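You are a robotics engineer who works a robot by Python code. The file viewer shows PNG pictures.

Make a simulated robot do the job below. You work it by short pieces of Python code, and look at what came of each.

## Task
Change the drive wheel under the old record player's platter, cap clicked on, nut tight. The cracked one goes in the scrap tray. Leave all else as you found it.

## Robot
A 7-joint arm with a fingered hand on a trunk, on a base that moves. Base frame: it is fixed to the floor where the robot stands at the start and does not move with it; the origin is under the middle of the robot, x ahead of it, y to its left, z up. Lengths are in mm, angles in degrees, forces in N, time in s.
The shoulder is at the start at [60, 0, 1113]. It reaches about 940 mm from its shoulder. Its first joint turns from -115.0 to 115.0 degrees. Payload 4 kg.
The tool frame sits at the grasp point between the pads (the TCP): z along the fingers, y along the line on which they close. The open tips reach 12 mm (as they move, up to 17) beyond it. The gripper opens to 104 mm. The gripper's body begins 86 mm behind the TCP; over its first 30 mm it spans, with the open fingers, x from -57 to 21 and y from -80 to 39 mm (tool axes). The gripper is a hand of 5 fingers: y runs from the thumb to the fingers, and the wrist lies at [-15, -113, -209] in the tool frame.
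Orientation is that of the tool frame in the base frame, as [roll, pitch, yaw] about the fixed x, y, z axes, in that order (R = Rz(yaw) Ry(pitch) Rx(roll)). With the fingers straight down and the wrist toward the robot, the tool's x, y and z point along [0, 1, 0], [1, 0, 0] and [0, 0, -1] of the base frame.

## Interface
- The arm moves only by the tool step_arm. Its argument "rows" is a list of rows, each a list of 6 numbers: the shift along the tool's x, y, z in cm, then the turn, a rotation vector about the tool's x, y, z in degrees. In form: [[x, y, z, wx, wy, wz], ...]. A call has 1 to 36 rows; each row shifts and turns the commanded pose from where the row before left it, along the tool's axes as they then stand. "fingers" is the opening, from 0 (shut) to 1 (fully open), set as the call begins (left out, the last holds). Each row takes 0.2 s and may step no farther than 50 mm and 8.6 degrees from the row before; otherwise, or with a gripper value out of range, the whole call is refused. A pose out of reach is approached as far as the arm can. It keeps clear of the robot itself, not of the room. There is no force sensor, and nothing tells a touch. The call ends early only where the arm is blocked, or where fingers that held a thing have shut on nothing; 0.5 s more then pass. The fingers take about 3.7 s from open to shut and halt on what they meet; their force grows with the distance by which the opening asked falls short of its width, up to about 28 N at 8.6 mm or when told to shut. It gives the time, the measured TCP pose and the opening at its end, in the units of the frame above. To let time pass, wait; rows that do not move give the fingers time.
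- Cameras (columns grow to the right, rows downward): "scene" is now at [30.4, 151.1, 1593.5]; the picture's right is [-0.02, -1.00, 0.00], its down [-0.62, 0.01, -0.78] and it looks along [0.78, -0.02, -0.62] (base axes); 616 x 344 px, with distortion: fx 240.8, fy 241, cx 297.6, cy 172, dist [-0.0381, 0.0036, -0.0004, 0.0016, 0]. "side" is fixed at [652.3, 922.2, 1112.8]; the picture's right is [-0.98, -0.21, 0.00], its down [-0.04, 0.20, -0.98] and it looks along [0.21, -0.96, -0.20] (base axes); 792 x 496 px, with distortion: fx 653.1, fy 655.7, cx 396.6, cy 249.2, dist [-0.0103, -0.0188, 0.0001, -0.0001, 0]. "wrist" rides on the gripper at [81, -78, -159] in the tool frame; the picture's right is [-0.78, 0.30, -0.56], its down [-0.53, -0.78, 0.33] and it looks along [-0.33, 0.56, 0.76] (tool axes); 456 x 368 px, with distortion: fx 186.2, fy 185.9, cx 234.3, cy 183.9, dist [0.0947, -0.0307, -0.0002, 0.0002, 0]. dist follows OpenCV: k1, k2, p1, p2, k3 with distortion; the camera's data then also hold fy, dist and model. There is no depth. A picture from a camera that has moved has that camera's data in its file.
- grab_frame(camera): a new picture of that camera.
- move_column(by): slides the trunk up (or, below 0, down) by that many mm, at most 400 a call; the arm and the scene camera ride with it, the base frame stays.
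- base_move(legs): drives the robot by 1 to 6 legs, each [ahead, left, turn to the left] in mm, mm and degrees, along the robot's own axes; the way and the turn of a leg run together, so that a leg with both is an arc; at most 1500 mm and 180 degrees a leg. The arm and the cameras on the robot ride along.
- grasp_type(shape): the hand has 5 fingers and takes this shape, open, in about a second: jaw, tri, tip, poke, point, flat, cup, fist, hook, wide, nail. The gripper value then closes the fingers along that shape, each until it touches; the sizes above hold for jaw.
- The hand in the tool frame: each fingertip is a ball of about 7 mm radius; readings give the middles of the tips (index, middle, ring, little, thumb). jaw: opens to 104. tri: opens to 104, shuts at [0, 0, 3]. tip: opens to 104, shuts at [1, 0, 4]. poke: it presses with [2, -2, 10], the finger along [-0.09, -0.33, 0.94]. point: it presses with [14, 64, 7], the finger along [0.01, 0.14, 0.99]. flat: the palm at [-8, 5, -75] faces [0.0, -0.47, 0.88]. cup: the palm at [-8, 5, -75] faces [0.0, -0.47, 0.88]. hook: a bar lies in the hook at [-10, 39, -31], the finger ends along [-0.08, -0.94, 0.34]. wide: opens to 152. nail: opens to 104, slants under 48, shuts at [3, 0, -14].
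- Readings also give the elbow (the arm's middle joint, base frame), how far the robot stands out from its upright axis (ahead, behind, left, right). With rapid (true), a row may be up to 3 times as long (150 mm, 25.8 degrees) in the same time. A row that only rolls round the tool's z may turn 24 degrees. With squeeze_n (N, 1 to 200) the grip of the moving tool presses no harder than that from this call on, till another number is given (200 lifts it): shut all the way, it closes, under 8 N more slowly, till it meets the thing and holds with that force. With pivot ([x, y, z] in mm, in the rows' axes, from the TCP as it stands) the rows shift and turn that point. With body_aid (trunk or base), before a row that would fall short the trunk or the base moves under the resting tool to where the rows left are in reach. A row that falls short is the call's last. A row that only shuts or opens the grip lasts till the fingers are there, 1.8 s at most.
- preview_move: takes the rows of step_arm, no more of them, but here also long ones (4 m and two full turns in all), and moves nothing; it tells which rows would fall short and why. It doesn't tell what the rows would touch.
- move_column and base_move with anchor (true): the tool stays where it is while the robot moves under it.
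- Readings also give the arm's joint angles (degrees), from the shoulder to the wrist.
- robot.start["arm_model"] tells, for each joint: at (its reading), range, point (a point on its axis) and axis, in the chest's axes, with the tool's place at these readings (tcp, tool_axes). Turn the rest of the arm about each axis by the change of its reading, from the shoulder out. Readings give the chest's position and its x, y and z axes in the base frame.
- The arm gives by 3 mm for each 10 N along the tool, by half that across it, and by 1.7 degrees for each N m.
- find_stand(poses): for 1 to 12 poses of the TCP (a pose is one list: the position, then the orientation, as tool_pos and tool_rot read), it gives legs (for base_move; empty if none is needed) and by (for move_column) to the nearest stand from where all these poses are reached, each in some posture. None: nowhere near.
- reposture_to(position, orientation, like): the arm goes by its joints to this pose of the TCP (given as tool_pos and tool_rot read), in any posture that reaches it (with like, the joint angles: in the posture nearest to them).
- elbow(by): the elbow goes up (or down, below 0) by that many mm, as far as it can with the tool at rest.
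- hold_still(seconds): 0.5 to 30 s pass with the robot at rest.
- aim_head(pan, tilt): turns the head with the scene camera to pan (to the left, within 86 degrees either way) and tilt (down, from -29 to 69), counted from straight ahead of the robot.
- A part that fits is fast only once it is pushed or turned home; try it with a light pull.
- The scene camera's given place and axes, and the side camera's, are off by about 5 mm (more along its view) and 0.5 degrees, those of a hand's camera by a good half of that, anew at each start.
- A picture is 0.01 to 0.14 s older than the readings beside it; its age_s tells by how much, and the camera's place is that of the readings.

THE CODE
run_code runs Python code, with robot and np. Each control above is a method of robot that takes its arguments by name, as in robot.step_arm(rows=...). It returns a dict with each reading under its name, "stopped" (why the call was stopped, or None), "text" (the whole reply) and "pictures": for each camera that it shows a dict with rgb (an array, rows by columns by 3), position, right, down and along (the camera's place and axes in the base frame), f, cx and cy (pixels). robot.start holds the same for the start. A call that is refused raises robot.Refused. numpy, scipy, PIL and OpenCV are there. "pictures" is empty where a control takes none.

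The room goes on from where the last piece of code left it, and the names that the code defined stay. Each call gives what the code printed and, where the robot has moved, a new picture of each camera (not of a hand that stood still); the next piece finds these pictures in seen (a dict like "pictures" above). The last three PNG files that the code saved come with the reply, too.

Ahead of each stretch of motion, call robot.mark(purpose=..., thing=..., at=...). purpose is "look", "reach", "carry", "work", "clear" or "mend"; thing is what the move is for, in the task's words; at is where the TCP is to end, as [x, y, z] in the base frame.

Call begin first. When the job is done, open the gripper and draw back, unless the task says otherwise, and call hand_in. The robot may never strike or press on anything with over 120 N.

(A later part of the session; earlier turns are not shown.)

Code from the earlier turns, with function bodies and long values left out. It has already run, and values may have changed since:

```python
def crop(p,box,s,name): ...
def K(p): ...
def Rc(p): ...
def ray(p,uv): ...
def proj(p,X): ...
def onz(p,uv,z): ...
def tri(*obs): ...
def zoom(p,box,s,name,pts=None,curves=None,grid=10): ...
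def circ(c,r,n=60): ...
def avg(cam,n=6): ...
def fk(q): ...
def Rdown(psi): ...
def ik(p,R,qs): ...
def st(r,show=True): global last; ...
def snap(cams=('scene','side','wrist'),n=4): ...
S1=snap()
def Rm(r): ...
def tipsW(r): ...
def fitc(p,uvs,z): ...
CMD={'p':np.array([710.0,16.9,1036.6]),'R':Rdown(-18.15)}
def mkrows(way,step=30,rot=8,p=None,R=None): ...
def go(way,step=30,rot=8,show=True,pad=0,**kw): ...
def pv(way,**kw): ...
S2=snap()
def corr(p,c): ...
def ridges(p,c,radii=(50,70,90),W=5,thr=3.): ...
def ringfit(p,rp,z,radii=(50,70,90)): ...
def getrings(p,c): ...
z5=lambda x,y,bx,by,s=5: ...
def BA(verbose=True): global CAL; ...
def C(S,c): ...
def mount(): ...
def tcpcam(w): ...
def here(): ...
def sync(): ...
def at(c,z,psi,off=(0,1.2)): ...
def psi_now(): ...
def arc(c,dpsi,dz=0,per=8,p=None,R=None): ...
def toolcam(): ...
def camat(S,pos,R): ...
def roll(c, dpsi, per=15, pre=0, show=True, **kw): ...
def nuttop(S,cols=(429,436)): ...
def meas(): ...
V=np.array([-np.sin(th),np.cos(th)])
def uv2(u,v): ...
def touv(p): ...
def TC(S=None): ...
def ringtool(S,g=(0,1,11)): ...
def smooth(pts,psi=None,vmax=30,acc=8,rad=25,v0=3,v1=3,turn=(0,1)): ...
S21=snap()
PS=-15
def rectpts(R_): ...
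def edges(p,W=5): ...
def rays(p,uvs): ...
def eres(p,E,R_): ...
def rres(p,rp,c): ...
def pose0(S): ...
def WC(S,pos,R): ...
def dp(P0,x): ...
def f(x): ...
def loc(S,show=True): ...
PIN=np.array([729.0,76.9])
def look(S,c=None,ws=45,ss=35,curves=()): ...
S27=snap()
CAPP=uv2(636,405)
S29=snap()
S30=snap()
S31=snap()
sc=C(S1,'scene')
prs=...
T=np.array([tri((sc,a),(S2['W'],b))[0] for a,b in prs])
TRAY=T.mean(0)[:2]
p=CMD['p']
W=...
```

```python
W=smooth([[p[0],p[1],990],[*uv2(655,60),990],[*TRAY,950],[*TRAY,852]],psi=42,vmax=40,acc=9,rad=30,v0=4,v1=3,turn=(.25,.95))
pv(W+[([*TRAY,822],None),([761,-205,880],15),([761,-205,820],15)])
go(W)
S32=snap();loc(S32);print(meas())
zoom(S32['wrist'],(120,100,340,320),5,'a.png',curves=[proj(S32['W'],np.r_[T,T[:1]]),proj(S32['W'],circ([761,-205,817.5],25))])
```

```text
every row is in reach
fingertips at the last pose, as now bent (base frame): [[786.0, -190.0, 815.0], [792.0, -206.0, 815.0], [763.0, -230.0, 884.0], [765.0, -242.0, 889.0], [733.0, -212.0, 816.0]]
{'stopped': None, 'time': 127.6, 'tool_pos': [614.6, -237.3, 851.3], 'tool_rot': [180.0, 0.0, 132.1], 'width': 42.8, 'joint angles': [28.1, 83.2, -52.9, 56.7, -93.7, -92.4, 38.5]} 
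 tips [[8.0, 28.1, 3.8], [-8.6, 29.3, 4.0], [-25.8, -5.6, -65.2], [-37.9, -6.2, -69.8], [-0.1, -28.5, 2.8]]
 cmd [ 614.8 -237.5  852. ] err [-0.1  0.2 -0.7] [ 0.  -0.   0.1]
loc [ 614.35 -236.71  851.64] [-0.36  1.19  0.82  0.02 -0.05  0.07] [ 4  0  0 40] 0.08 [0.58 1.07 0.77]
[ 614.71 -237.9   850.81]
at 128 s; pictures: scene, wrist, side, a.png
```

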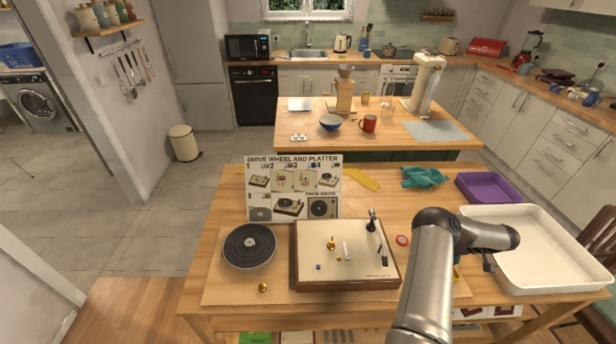

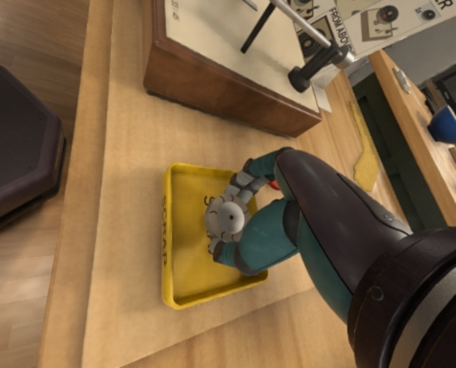

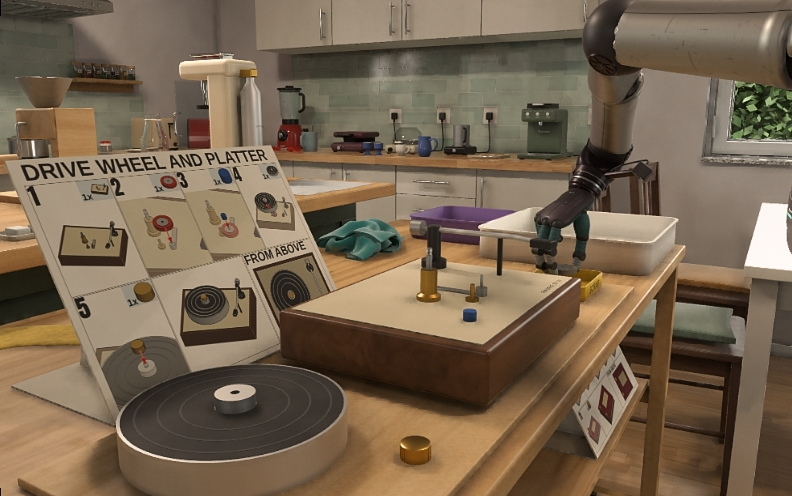

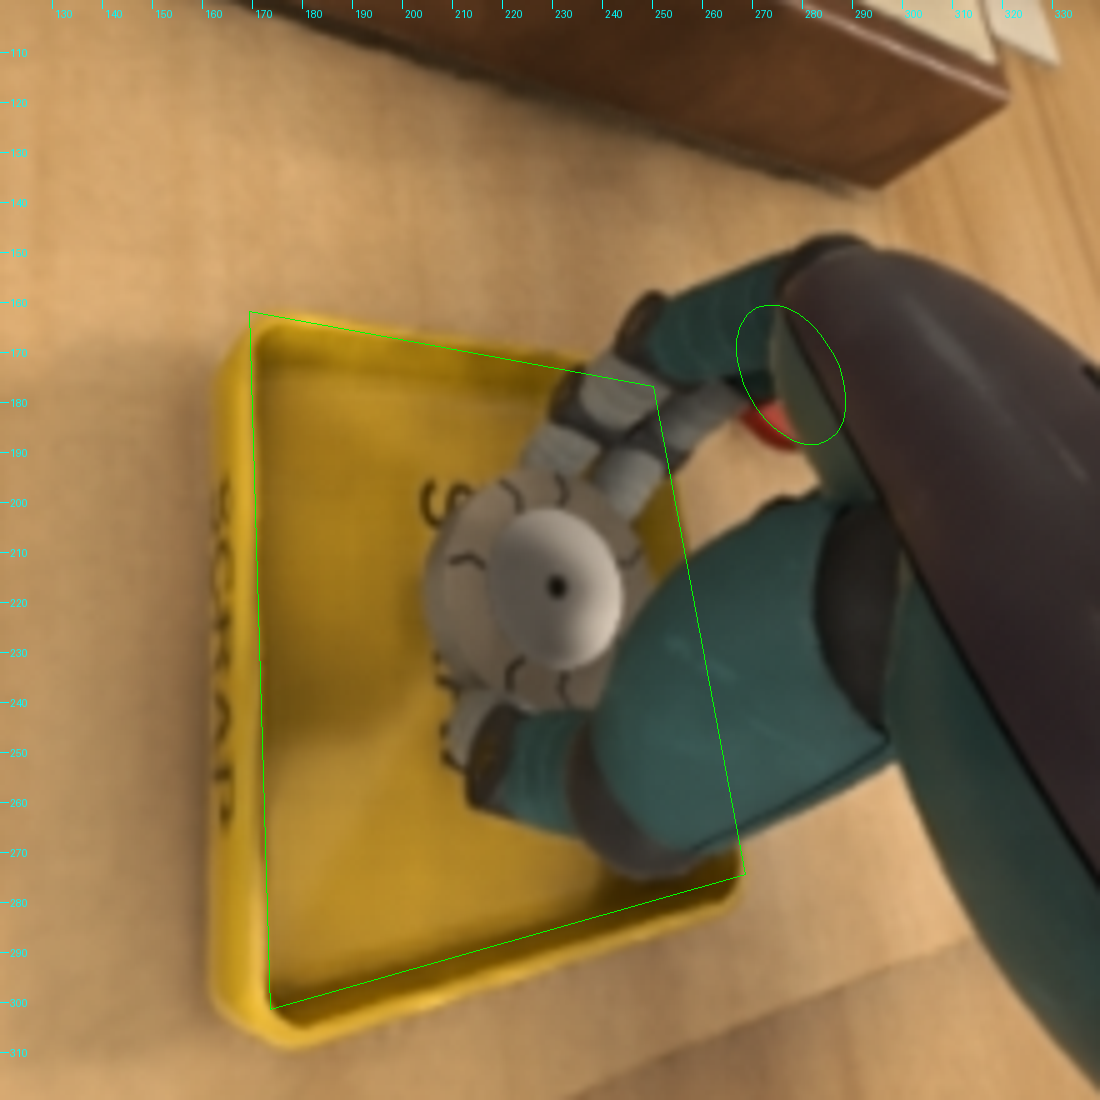

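```python
TR2=TRAY-2.5*V
go(smooth([[*TR2,823.5]],vmax=12,acc=5,v1=1.5))
robot.mark(purpose='clear',thing='cracked drive wheel',at=[*TR2.round(),870])
p=CMD['p'].copy()
go([(p,None),(p,None),(p+[0,0,5],None),(p+[0,0,16],None)],fingers=0.55,show=False)
NW=np.array([761.,-205.])
robot.mark(purpose='reach',thing='new drive wheel',at=[760,-205,820])
W=smooth([[*TR2,885],at(NW,885,10,(0,1)),at(NW,842,10,(0,1))],psi=10,vmax=32,acc=8,rad=25,v0=8,v1=2.5,turn=(.2,.85))
go(W,fingers=0.62,pad=1)
S33=snap();loc(S33);print(meas())
zoom(S33['wrist'],(170,170,270,270),10,'a.png',curves=[proj(S33['W'],circ([*NW,817.5],25)),proj(S33['W'],circ([*NW,808.5],25))])
```

```text
{'stopped': None, 'time': 128.7, 'tool_pos': [615.7, -240.7, 824.1], 'tool_rot': [180.0, -0.1, 132.1], 'width': 42.8, 'joint angles': [29.5, 86.4, -52.0, 53.7, -92.8, -90.9, 38.6]} 
 tips [[9.2, 28.2, 3.9], [-8.6, 29.3, 4.0], [-25.8, -5.6, -65.2], [-37.9, -6.2, -69.8], [1.4, -30.1, 2.8]]
 cmd [ 614.  -239.9  823.5] err [ 1.7 -0.8  0.6] [0.07 0.07 0.1 ]
{'stopped': None, 'time': 133.3, 'tool_pos': [759.6, -204.0, 841.5], 'tool_rot': [179.8, -0.1, 99.9], 'width': 63.7, 'joint angles': [13.7, 80.5, -48.6, 63.8, -79.9, -67.9, 67.9]} 
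 tips [[9.2, 38.8, 3.5], [-9.1, 38.9, 4.2], [-24.7, -7.0, -54.9], [-35.2, -8.3, -60.9], [0.0, -40.3, 2.6]]
 cmd [ 760.  -205.2  842. ] err [-0.4  1.2 -0.5] [ 0.13 -0.18 -0.1 ]
loc [ 759.14 -204.54  841.62] [-0.25 -0.46 -0.48 -0.    0.03 -0.03] [ 0  0  7 27] 0.08 [0.61 0.17 0.47]
[ 759.39 -204.08  842.1 ]
at 133 s; pictures: scene, wrist, side, a.png
```

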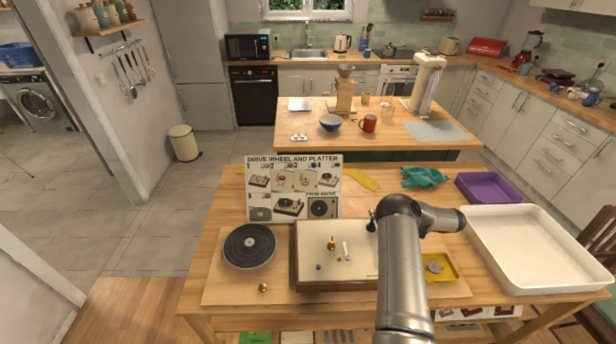

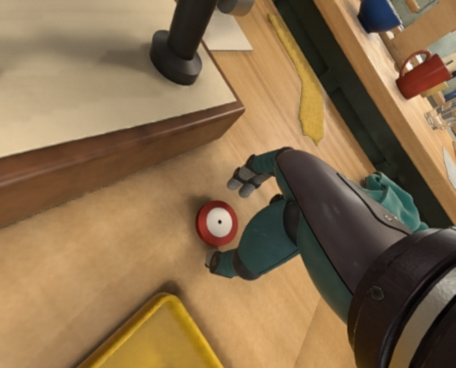

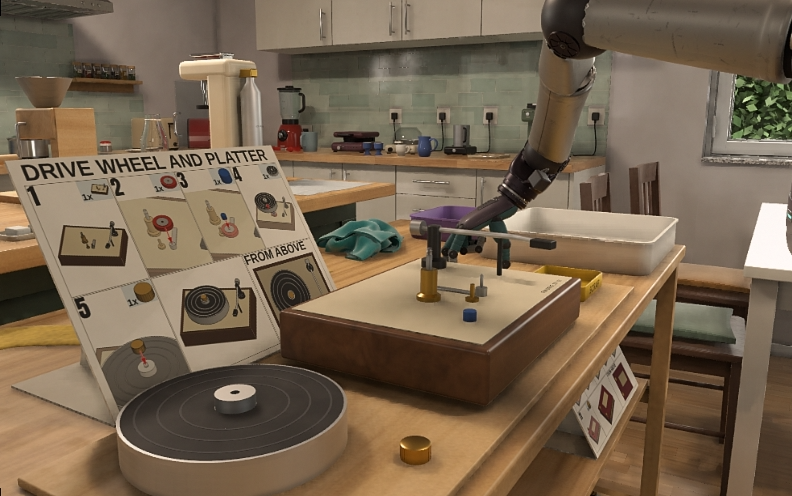

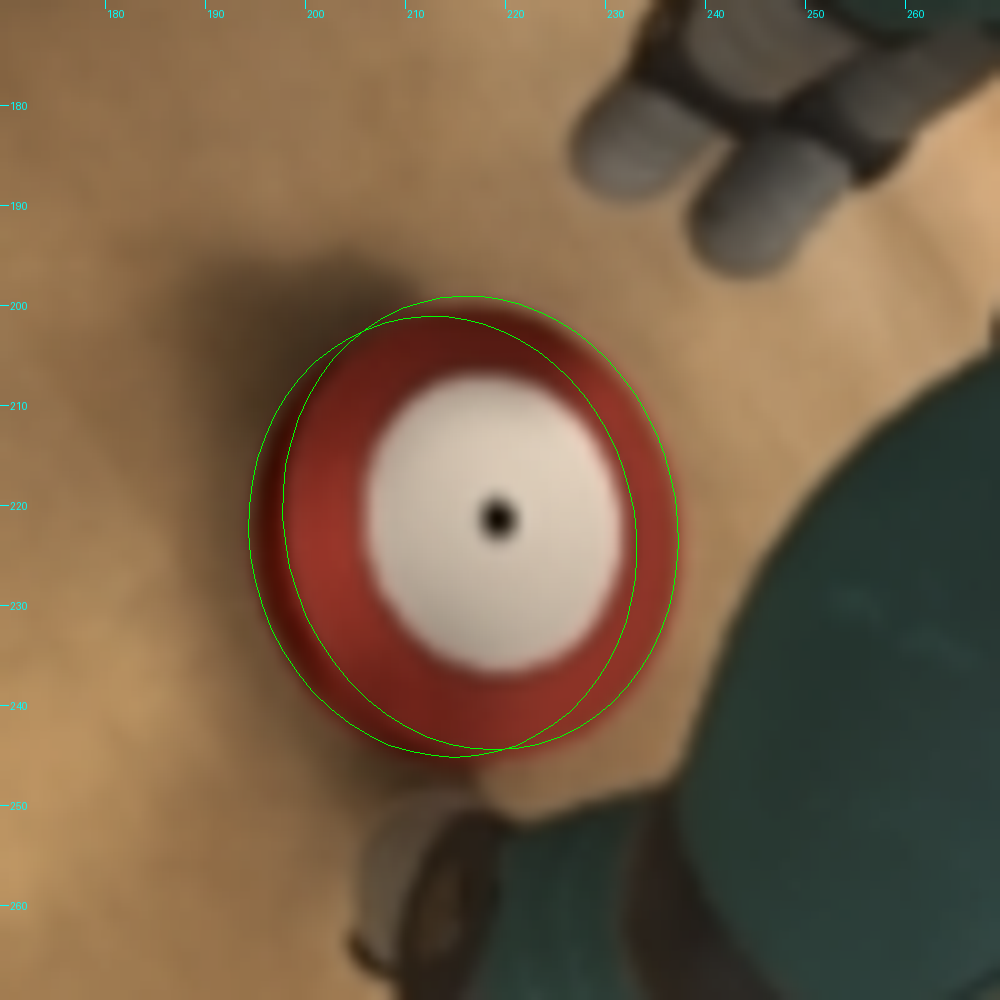

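```python
print(tri((S33['W'],(219.2,221.3)),(C(S21,'scene'),(402.5,239.3))))
NW=onz(S33['W'],(219.2,221.3),817.7)[:2];print(NW)
CMD['p']=(CMD['p']+S33['pose'][0])/2
go(smooth([at(NW,820.0,10,(0,1))],vmax=9,acc=4,v1=1.2),fingers=0.55,pad=1)
S34=snap();loc(S34);print(meas())
zoom(S34['wrist'],(180,170,280,270),10,'a.png',curves=[proj(S34['W'],circ([*NW,817.5],25)),proj(S34['W'],circ([*NW,808.5],25))])
```

```text
(array([ 761.7, -206.2,  816.3]), [0.2, 0.2])
[ 760.68 -205.65]
{'stopped': None, 'time': 134.3, 'tool_pos': [762.0, -206.1, 820.1], 'tool_rot': [179.7, -0.1, 99.9], 'width': 56.6, 'joint angles': [14.6, 82.8, -47.6, 61.9, -79.0, -66.7, 67.3]} 
 tips [[9.2, 35.1, 3.6], [-9.1, 34.7, 4.1], [-24.7, -7.0, -54.9], [-37.0, -8.2, -61.6], [-0.3, -35.8, 3.5]]
 cmd [ 759.7 -205.8  820. ] err [ 2.3 -0.3  0.1] [ 0.15 -0.28 -0.1 ]
loc [ 761.41 -205.36  820.51] [ 0.2   0.53  0.48  0.02  0.03 -0.06] [ 0  0  5 26] 0.07 [0.6  0.2  0.42]
[ 761.21 -205.89  820.03]
at 134 s; pictures: scene, wrist, side, a.png
```

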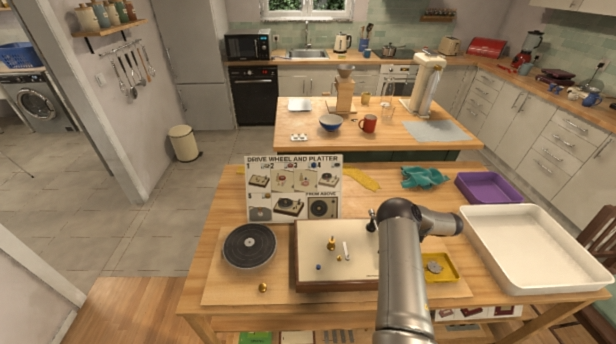

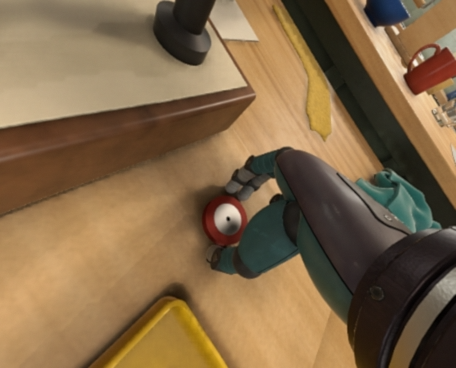

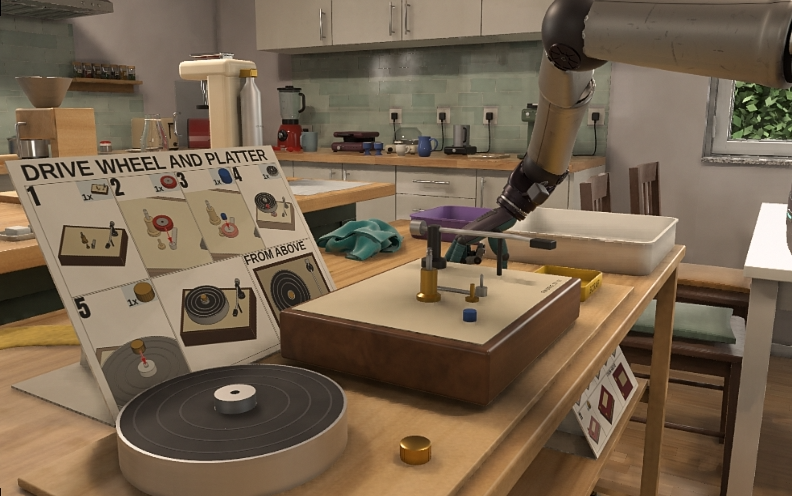

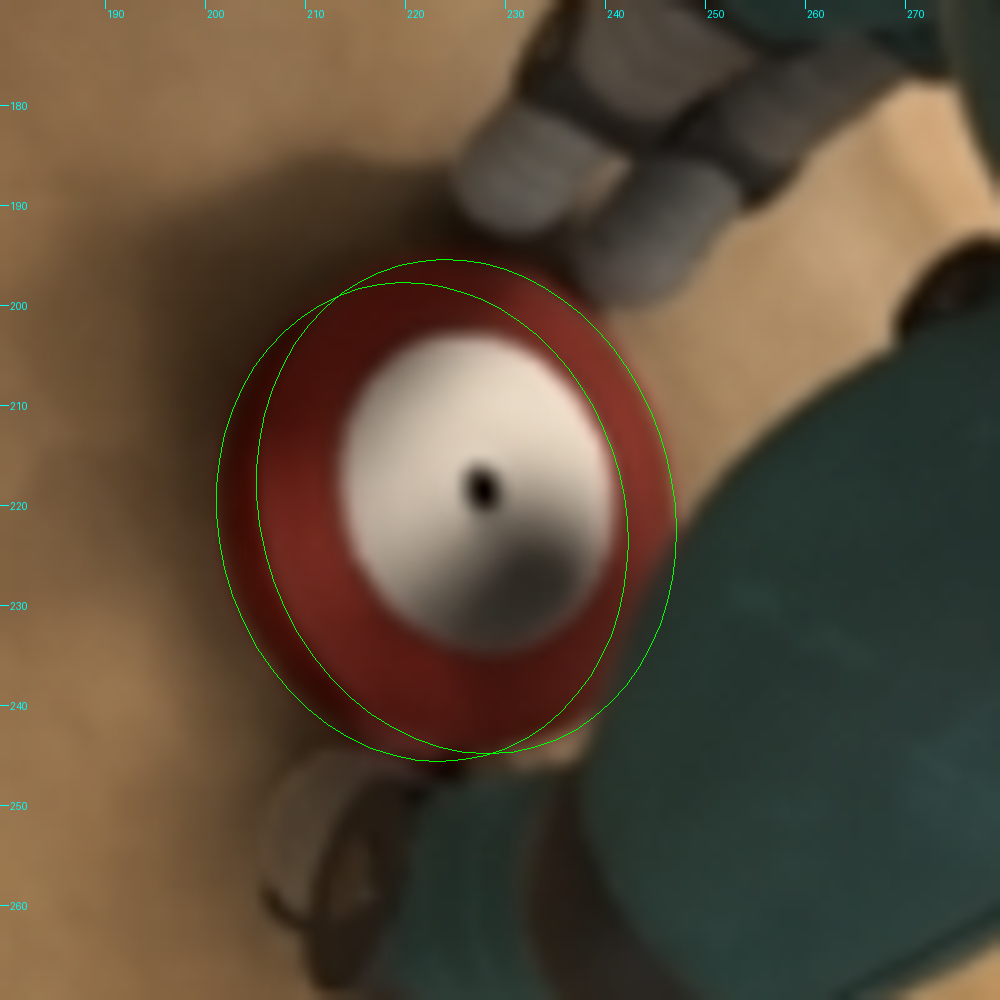

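```python
go([(CMD['p'],None)],fingers=0.0,squeeze_n=8)
S35=snap();loc(S35);print(meas())
zoom(S35['wrist'],(180,170,280,270),10,'a.png',curves=[proj(S35['W'],circ([*NW,817.5],25)),proj(S35['W'],circ([*NW,808.5],25))])
```

```text
{'stopped': None, 'time': 135.9, 'tool_pos': [761.9, -205.9, 820.2], 'tool_rot': [179.8, -0.1, 99.9], 'width': 42.3, 'joint angles': [14.5, 82.8, -47.6, 61.9, -79.0, -66.7, 67.3]} 
 tips [[9.1, 27.5, 4.1], [-8.7, 26.7, 4.0], [-24.7, -6.3, -61.4], [-36.5, -8.8, -67.0], [-0.5, -30.7, 3.6]]
 cmd [ 759.7 -205.8  820. ] err [ 2.2 -0.1  0.2] [ 0.13 -0.18 -0.1 ]
loc [ 761.4  -205.27  820.63] [ 0.21  0.45  0.51  0.02  0.02 -0.05] [ 0  0  6 26] 0.07 [0.61 0.2  0.42]
[ 761.18 -205.72  820.11]
at 136 s; pictures: scene, wrist, side, a.png
```

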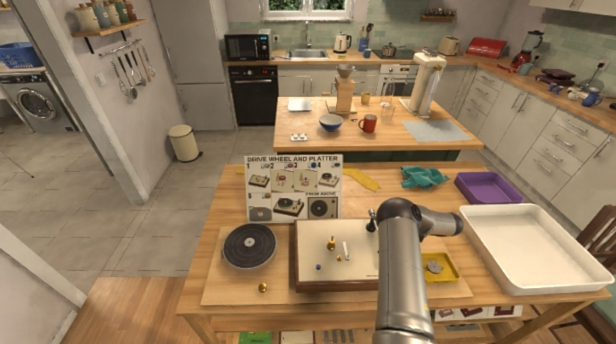

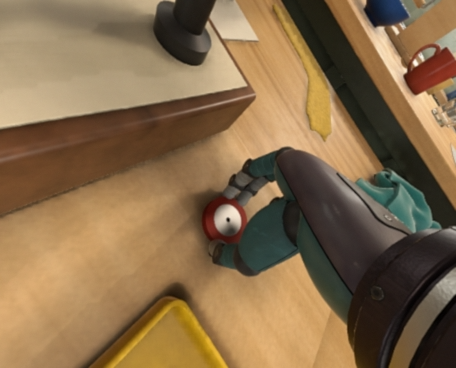

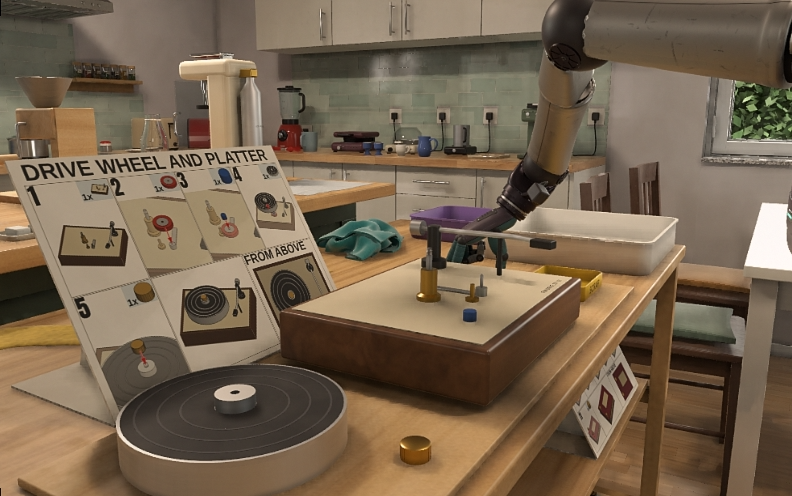

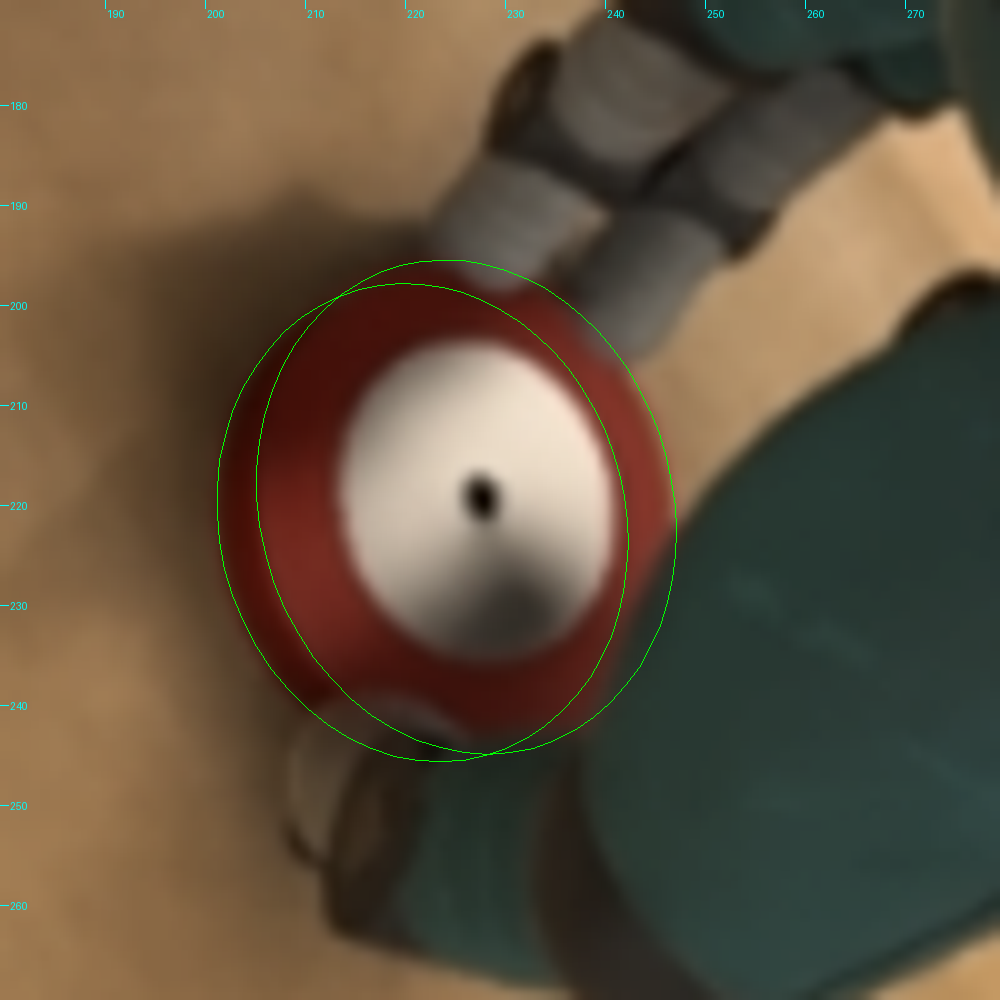

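```python
robot.mark(purpose='carry',thing='new drive wheel',at=[729,77,902])
p=CMD['p'].copy()
go([(p+[0,0,6],None,3),(p+[0,0,20],None,7)])
S36=snap();print(meas())
zoom(S36['wrist'],(180,170,280,270),10,'a.png',curves=[proj(S35['W'],circ([*NW,817.5],25)),proj(S35['W'],circ([*NW,808.5],25))])
```

```text
{'stopped': None, 'time': 137.2, 'tool_pos': [760.5, -204.3, 838.8], 'tool_rot': [179.8, 0.0, 99.9], 'width': 42.3, 'joint angles': [13.9, 80.6, -48.4, 63.6, -79.9, -67.7, 67.8]} 
 tips [[9.1, 27.5, 4.1], [-8.7, 26.7, 4.0], [-24.9, -4.9, -66.0], [-36.1, -5.9, -71.5], [-0.5, -30.7, 3.6]]
 cmd [ 759.7 -205.8  840. ] err [ 0.8  1.5 -1.2] [ 0.03 -0.2  -0.1 ]
[ 760.08 -205.17  839.11]
at 137 s; pictures: scene, wrist, side, a.png
```

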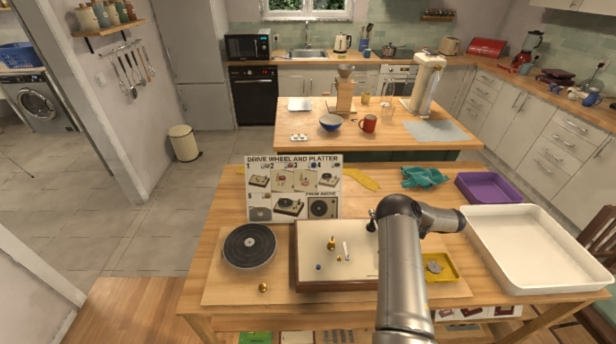

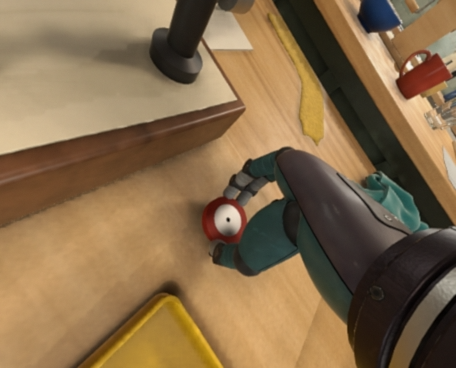

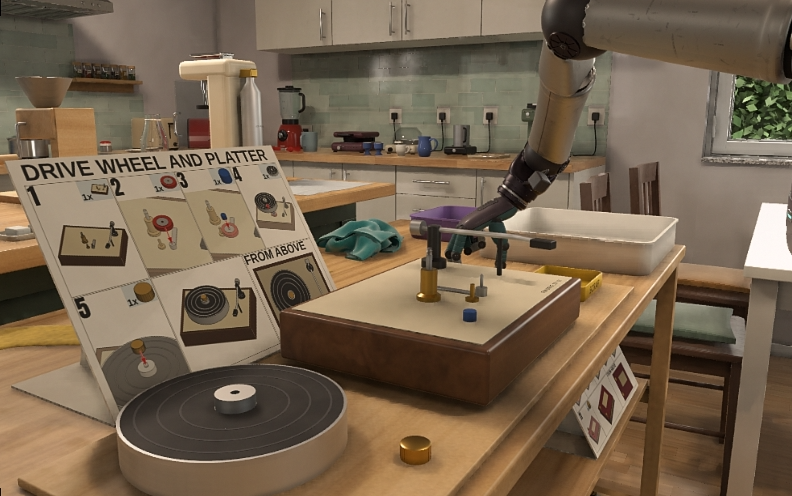

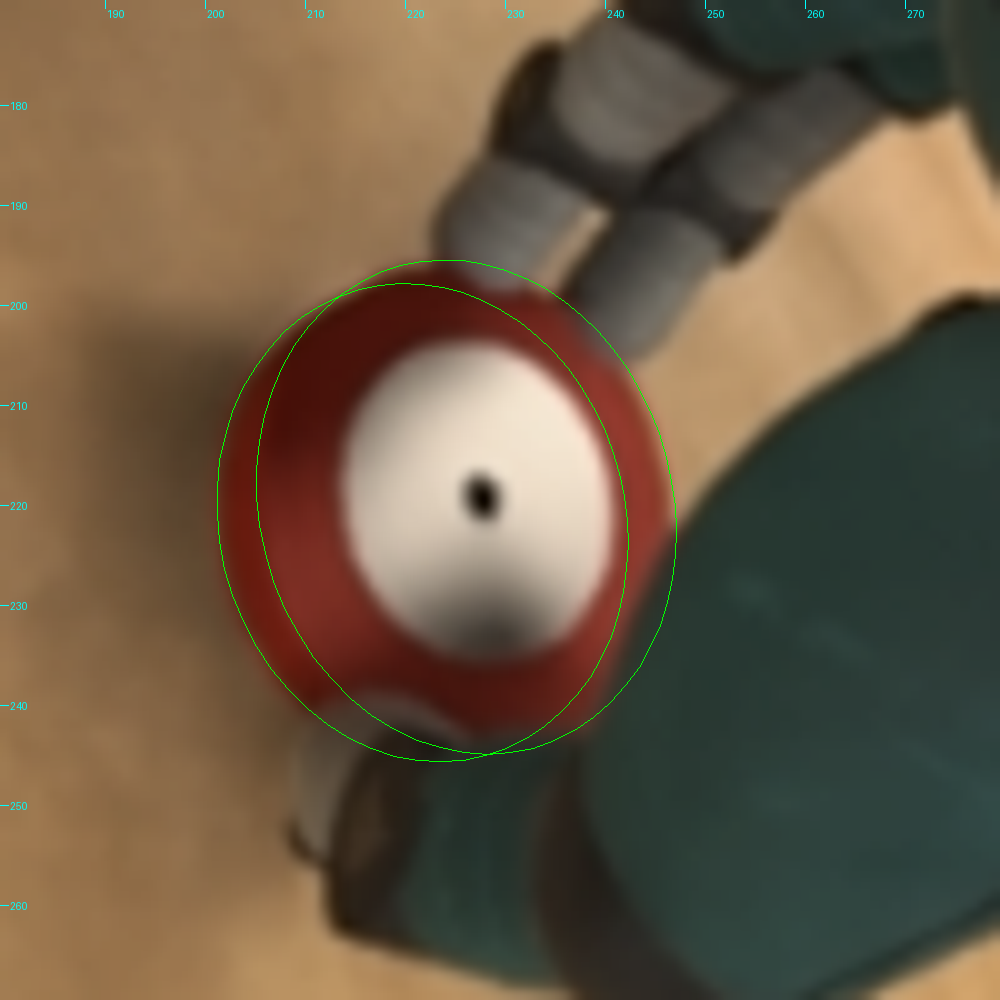

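```python
h=onz(TC(),(227.6,219.1),3.0);print(h)
p=CMD['p'].copy()
W=smooth([[p[0],p[1],992],at(PIN,992,PS,h),at(PIN,926,PS,h)],psi=PS,vmax=32,acc=7,rad=35,v0=5,v1=2,turn=(.3,.8))
pv(W);go(W,pad=2)
S37=snap();loc(S37);look(S37,c=[*PIN,912],ws=45,ss=35,curves=[circ([*PIN,922],25),circ([*PIN,908],1)])
```

```text
[-0.28 -0.94  3.  ]
every row is in reach
fingertips at the last pose, as now bent (base frame): [[759.0, 79.0, 921.0], [754.0, 61.0, 921.0], [719.0, 54.0, 991.0], [716.0, 43.0, 996.0], [700.0, 85.0, 922.0]]
{'stopped': None, 'time': 142.1, 'tool_pos': [731.6, 75.4, 926.0], 'tool_rot': [-179.9, 0.2, 75.2], 'width': 42.3, 'joint angles': [-39.4, 55.1, -57.8, 123.1, -57.2, -45.6, 73.7]} 
 tips [[8.7, 25.3, 4.0], [-7.9, 27.4, 4.7], [-24.7, -4.9, -64.7], [-36.1, -5.9, -71.5], [-0.5, -30.7, 3.6]]
 cmd [730.   76.9 926. ] err [ 1.6 -1.5  0. ] [-0.17  0.15  0.2 ]
loc [731.6   76.53 925.64] [0.21 0.51 0.25 0.02 0.03 0.12] [36 34  4  9] 0.03 [0.13 0.25 0.21]
at 142 s; pictures: scene, wrist, side, a.png, b.png
```

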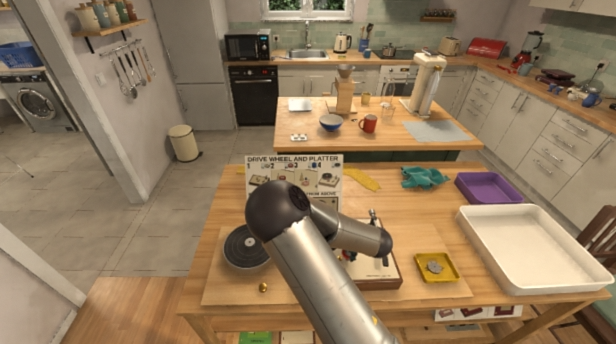

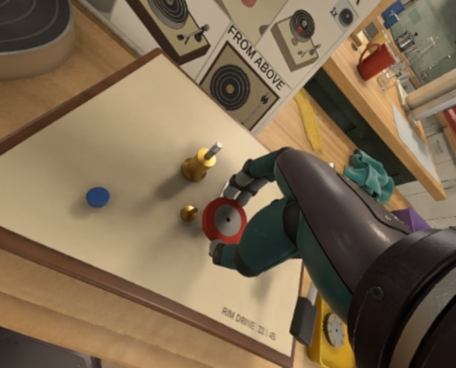

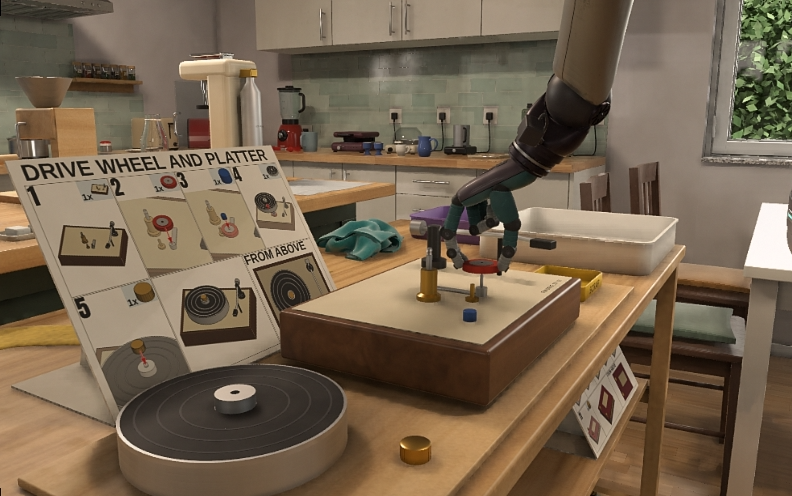

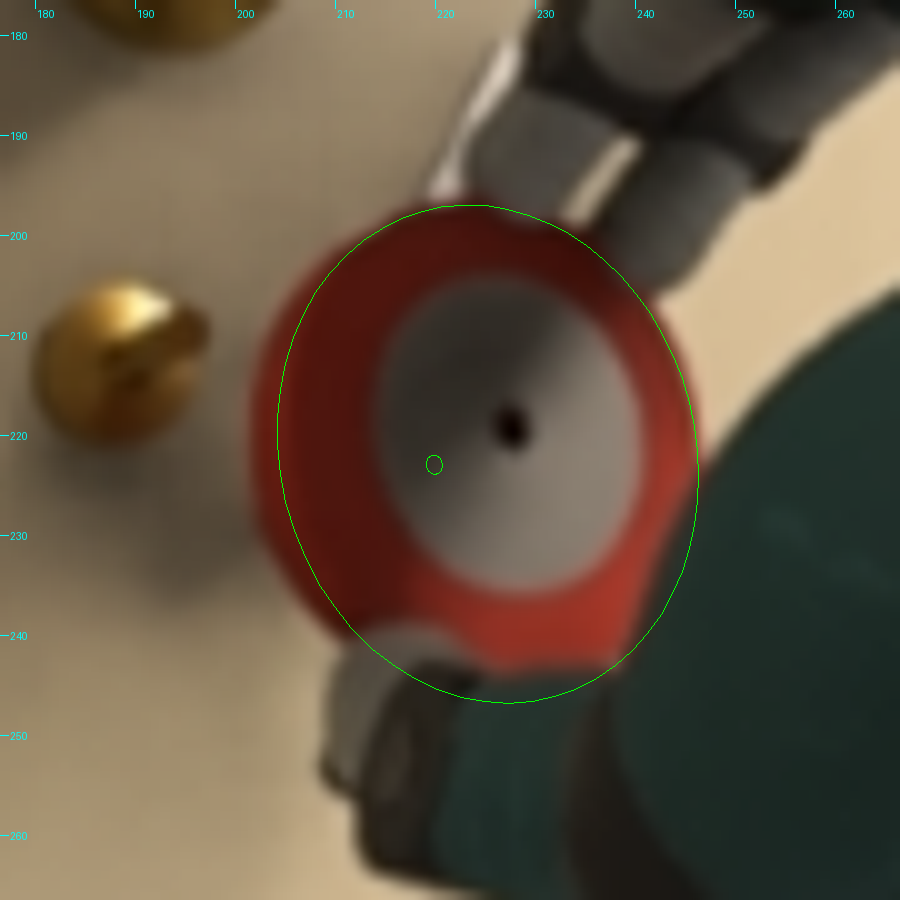

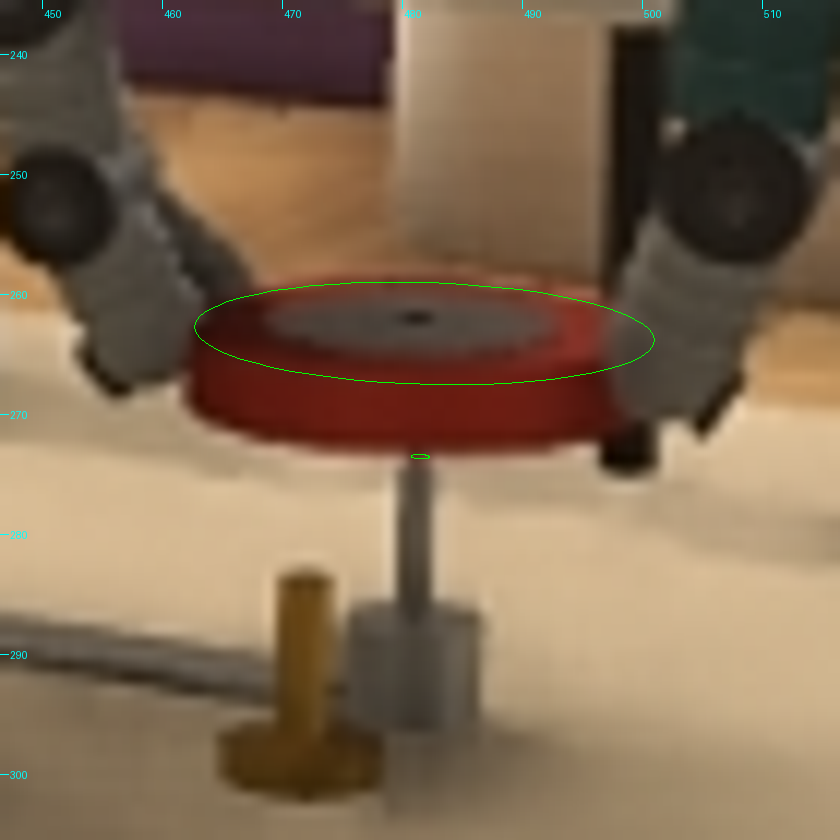

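```python
sd=C(S37,'side')
def blob(img,uv,r=4,sign=-1):
    g=img['rgb'].astype(float).mean(2);u,v=int(round(uv[0])),int(round(uv[1]));a=g[v-r:v+r+1,u-r:u+r+1]*sign
    yy,xx=np.mgrid[-r:r+1,-r:r+1];m=np.hypot(xx,yy)>r-.8
    co=np.linalg.lstsq(np.c_[xx[m],yy[m],np.ones(m.sum())],a[m],rcond=None)[0];a=a-(co[0]*xx+co[1]*yy+co[2]);w=np.clip(a-a.max()*.25,0,None)
    return np.array([u+(w*xx).sum()/w.sum(),v+(w*yy).sum()/w.sum()])
hw=blob(S37['wrist'],(227.6,219.3));hs=blob(S37['side'],(481,262),2);print(hw,hs)
H=tri((S37['W'],hw),(sd,hs));print('hole',H,onz(S37['W'],hw,H[0][2]))
print('pin S27',tri((S27['W'],blob(S27['wrist'],(213,221),3)),(sd,(481.0,279.5))),onz(S27['W'],(213.2,221.2),900))
print('pin S30',tri((S30['W'],(234.3,214.8)),(sd,(481.1,274))),onz(S30['W'],(234.3,214.8),907.3))
g=S37['side']['rgb'].astype(float).mean(2)[276:284,476:487].mean(0);print(g.round());print(proj(sd,[*PIN,900]))
zoom(S27['wrist'],(185,195,240,250),16,'a.png',curves=[proj(S27['W'],circ([*PIN,z],r)) for z,r in [(899.3,2),(899.3,16),(898.8,25),(907,2)]])
zoom(S30['wrist'],(200,190,255,245),16,'b.png',curves=[proj(S30['W'],circ([*PIN,z],r)) for z,r in [(899.3,2),(899.3,16),(898.8,25),(907,2)]])
```

```text
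[227.78 219.42] [481.23 262.  ]
hole (array([729.9,  76.8, 923.5]), [0.1, 0.1]) [730.06  76.74 923.5 ]
pin S27 (array([729.6,  76.9, 899.9]), [0.2, 0.2]) [729.59  77.18 900.  ]
pin S30 (array([729.3,  77.7, 907.5]), [0.2, 0.2]) [729.07  77.63 907.3 ]
[180. 180. 183. 190.  83.  70.  83. 167. 179. 174. 172.]
[481.36 279.45]
at 142 s; pictures: a.png, b.png
```

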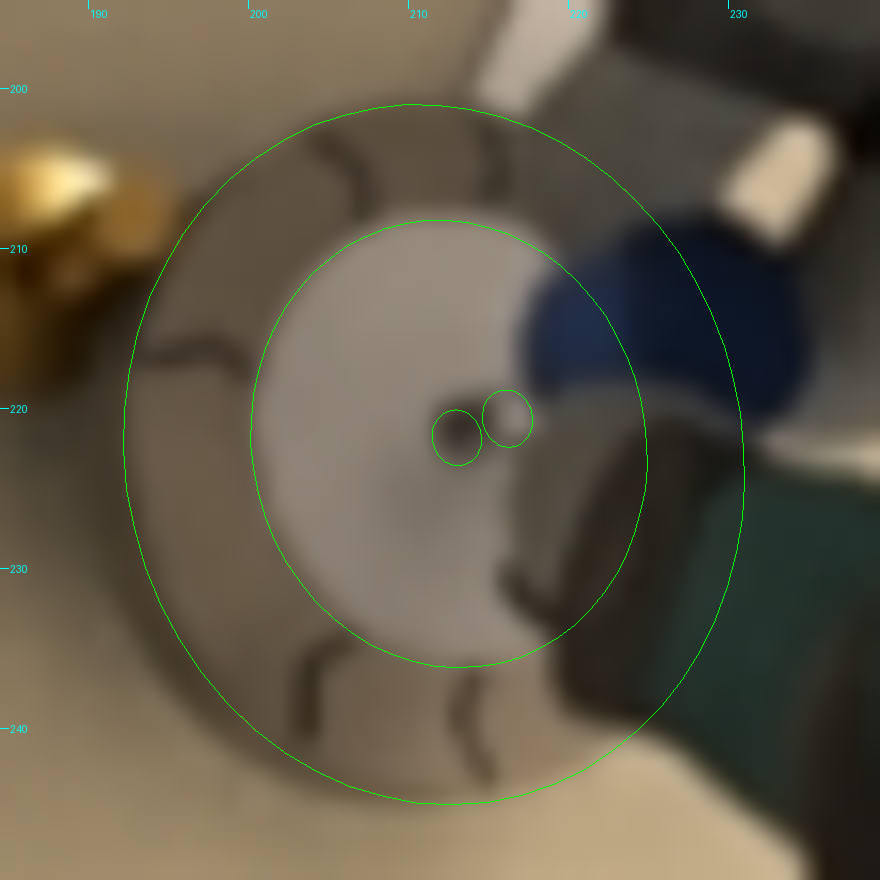

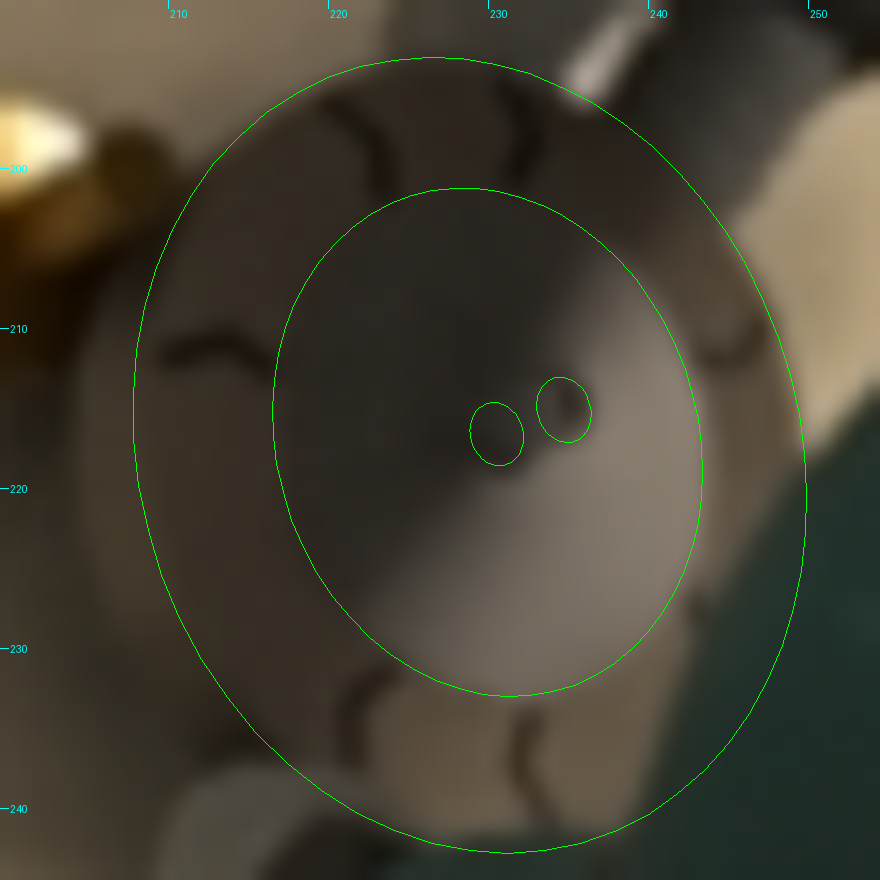

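```python
PIN=np.array([729.4,77.1])
p=CMD['p']+[-0.6,0.3,0]
go([(p-[0,0,4],None,2),(p-[0,0,10],None,1.2)])
S38=snap();loc(S38);look(S38,c=[*PIN,906],ws=45,ss=35)
hw=blob(S38['wrist'],(227.6,219.3));hs=blob(S38['side'],proj(sd,[*PIN,913.5]),2);print(hw,hs,tri((S38['W'],hw),(sd,hs)))
```

```text
{'stopped': None, 'time': 144.1, 'tool_pos': [729.2, 76.3, 916.1], 'tool_rot': [-179.9, 0.1, 75.2], 'width': 42.0, 'joint angles': [-38.7, 56.8, -56.7, 123.0, -55.0, -46.4, 72.2]} 
 tips [[8.7, 25.3, 4.0], [-7.9, 27.4, 4.7], [-24.7, -4.9, -64.7], [-36.1, -5.9, -71.5], [-0.5, -30.7, 3.6]]
 cmd [729.4  77.2 916. ] err [-0.2 -0.9  0.1] [-0.07  0.12  0.2 ]
loc [730.51  76.08 915.9 ] [ 0.92  0.04 -0.38  0.01  0.02  0.13] [36 34  6  8] 0.03 [0.11 0.23 0.2 ]
[227.64 219.51] [481.6  269.58] (array([729.1,  76.1, 913.2]), [0.0, 0.0])
at 144 s; pictures: scene, wrist, side, a.png, b.png
```

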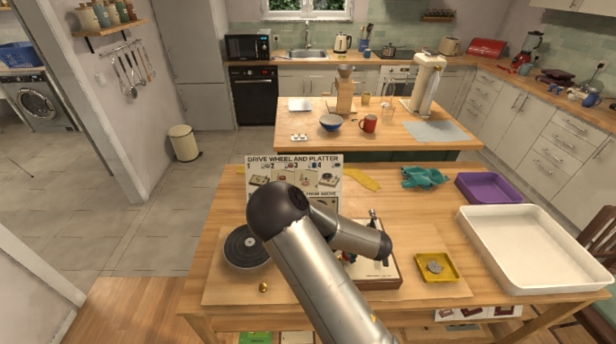

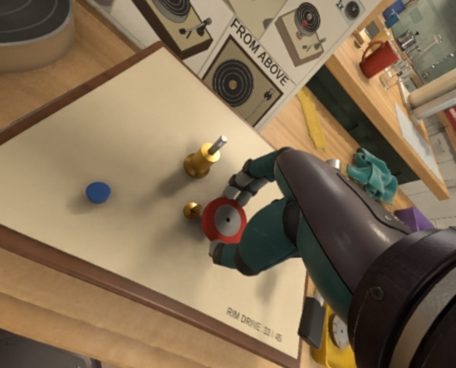

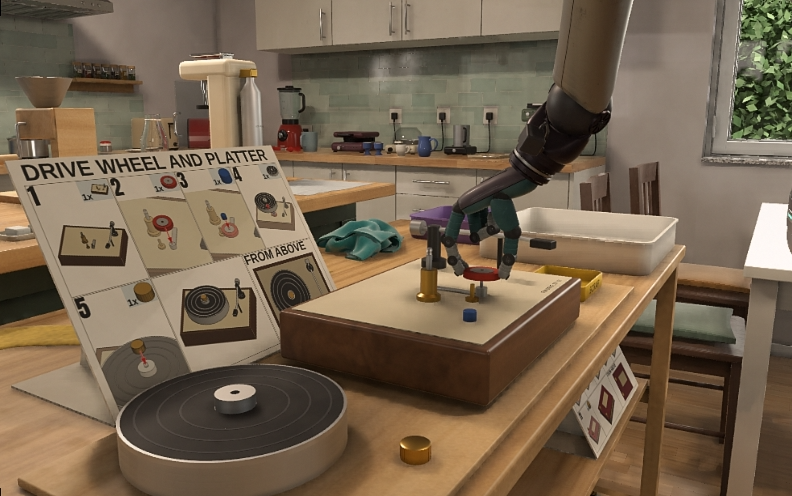

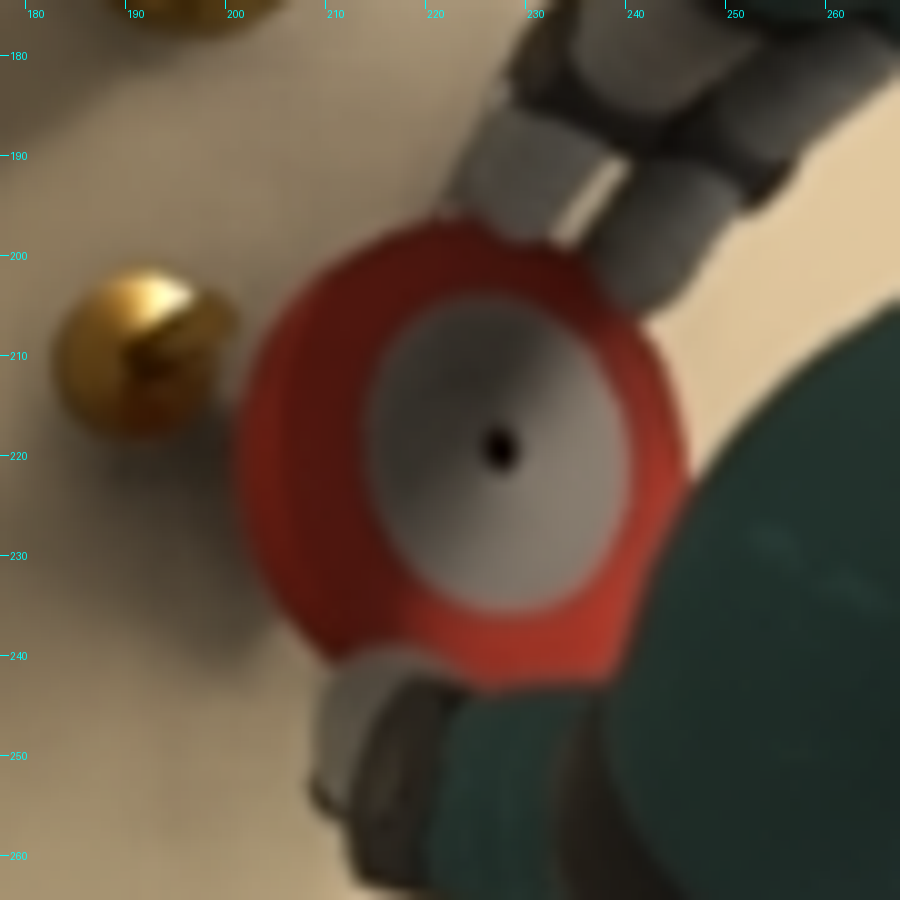

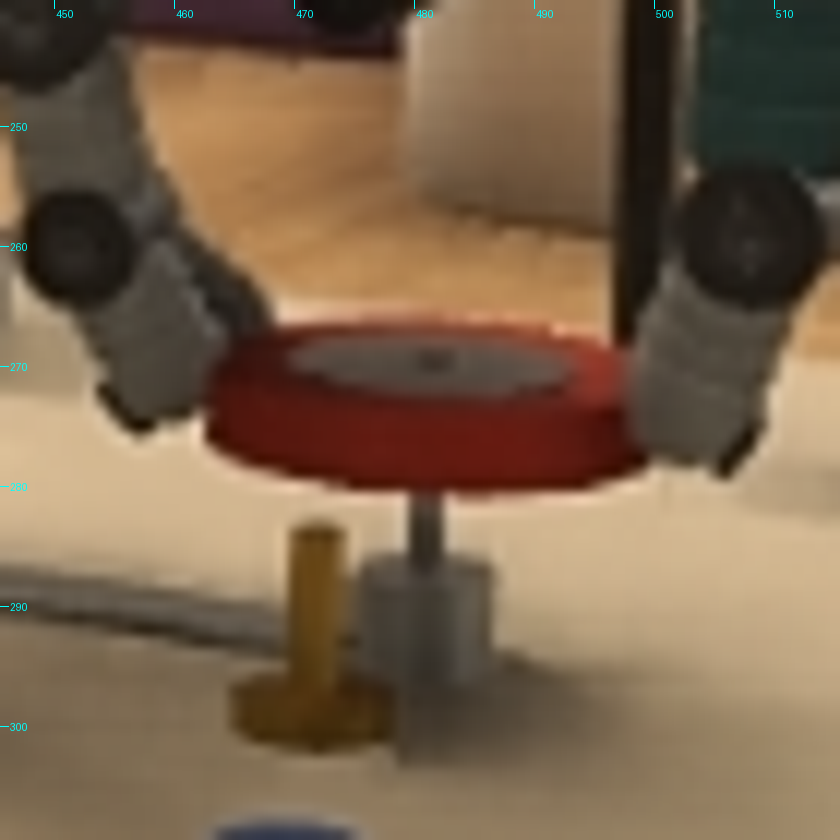

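```python
p=CMD['p']+[0.2,0.6,0]
go([(p-[0,0,2],None,2),(p-[0,0,14.3],None,1.8)])
S39=snap();loc(S39);look(S39,c=[*PIN,900],ws=45,ss=35,curves=[circ([*PIN,898.8],25),circ([*PIN,890],25)])
```

```text
{'stopped': None, 'time': 146.1, 'tool_pos': [730.8, 76.5, 902.8], 'tool_rot': [-179.9, 0.2, 75.2], 'width': 41.9, 'joint angles': [-38.1, 59.1, -55.2, 122.6, -51.8, -47.0, 70.6]} 
 tips [[8.7, 25.3, 4.0], [-7.9, 27.4, 4.7], [-24.7, -4.9, -64.7], [-36.1, -5.9, -71.5], [-0.5, -30.7, 3.6]]
 cmd [729.6  77.8 901.7] err [ 1.2 -1.3  1.1] [-0.17  0.15  0.2 ]
loc [730.63  77.34 901.66] [ 0.15  0.34 -0.61  0.03  0.03  0.08] [36 33  4 11] 0.03 [0.11 0.23 0.18]
at 146 s; pictures: scene, wrist, side, a.png, b.png
```

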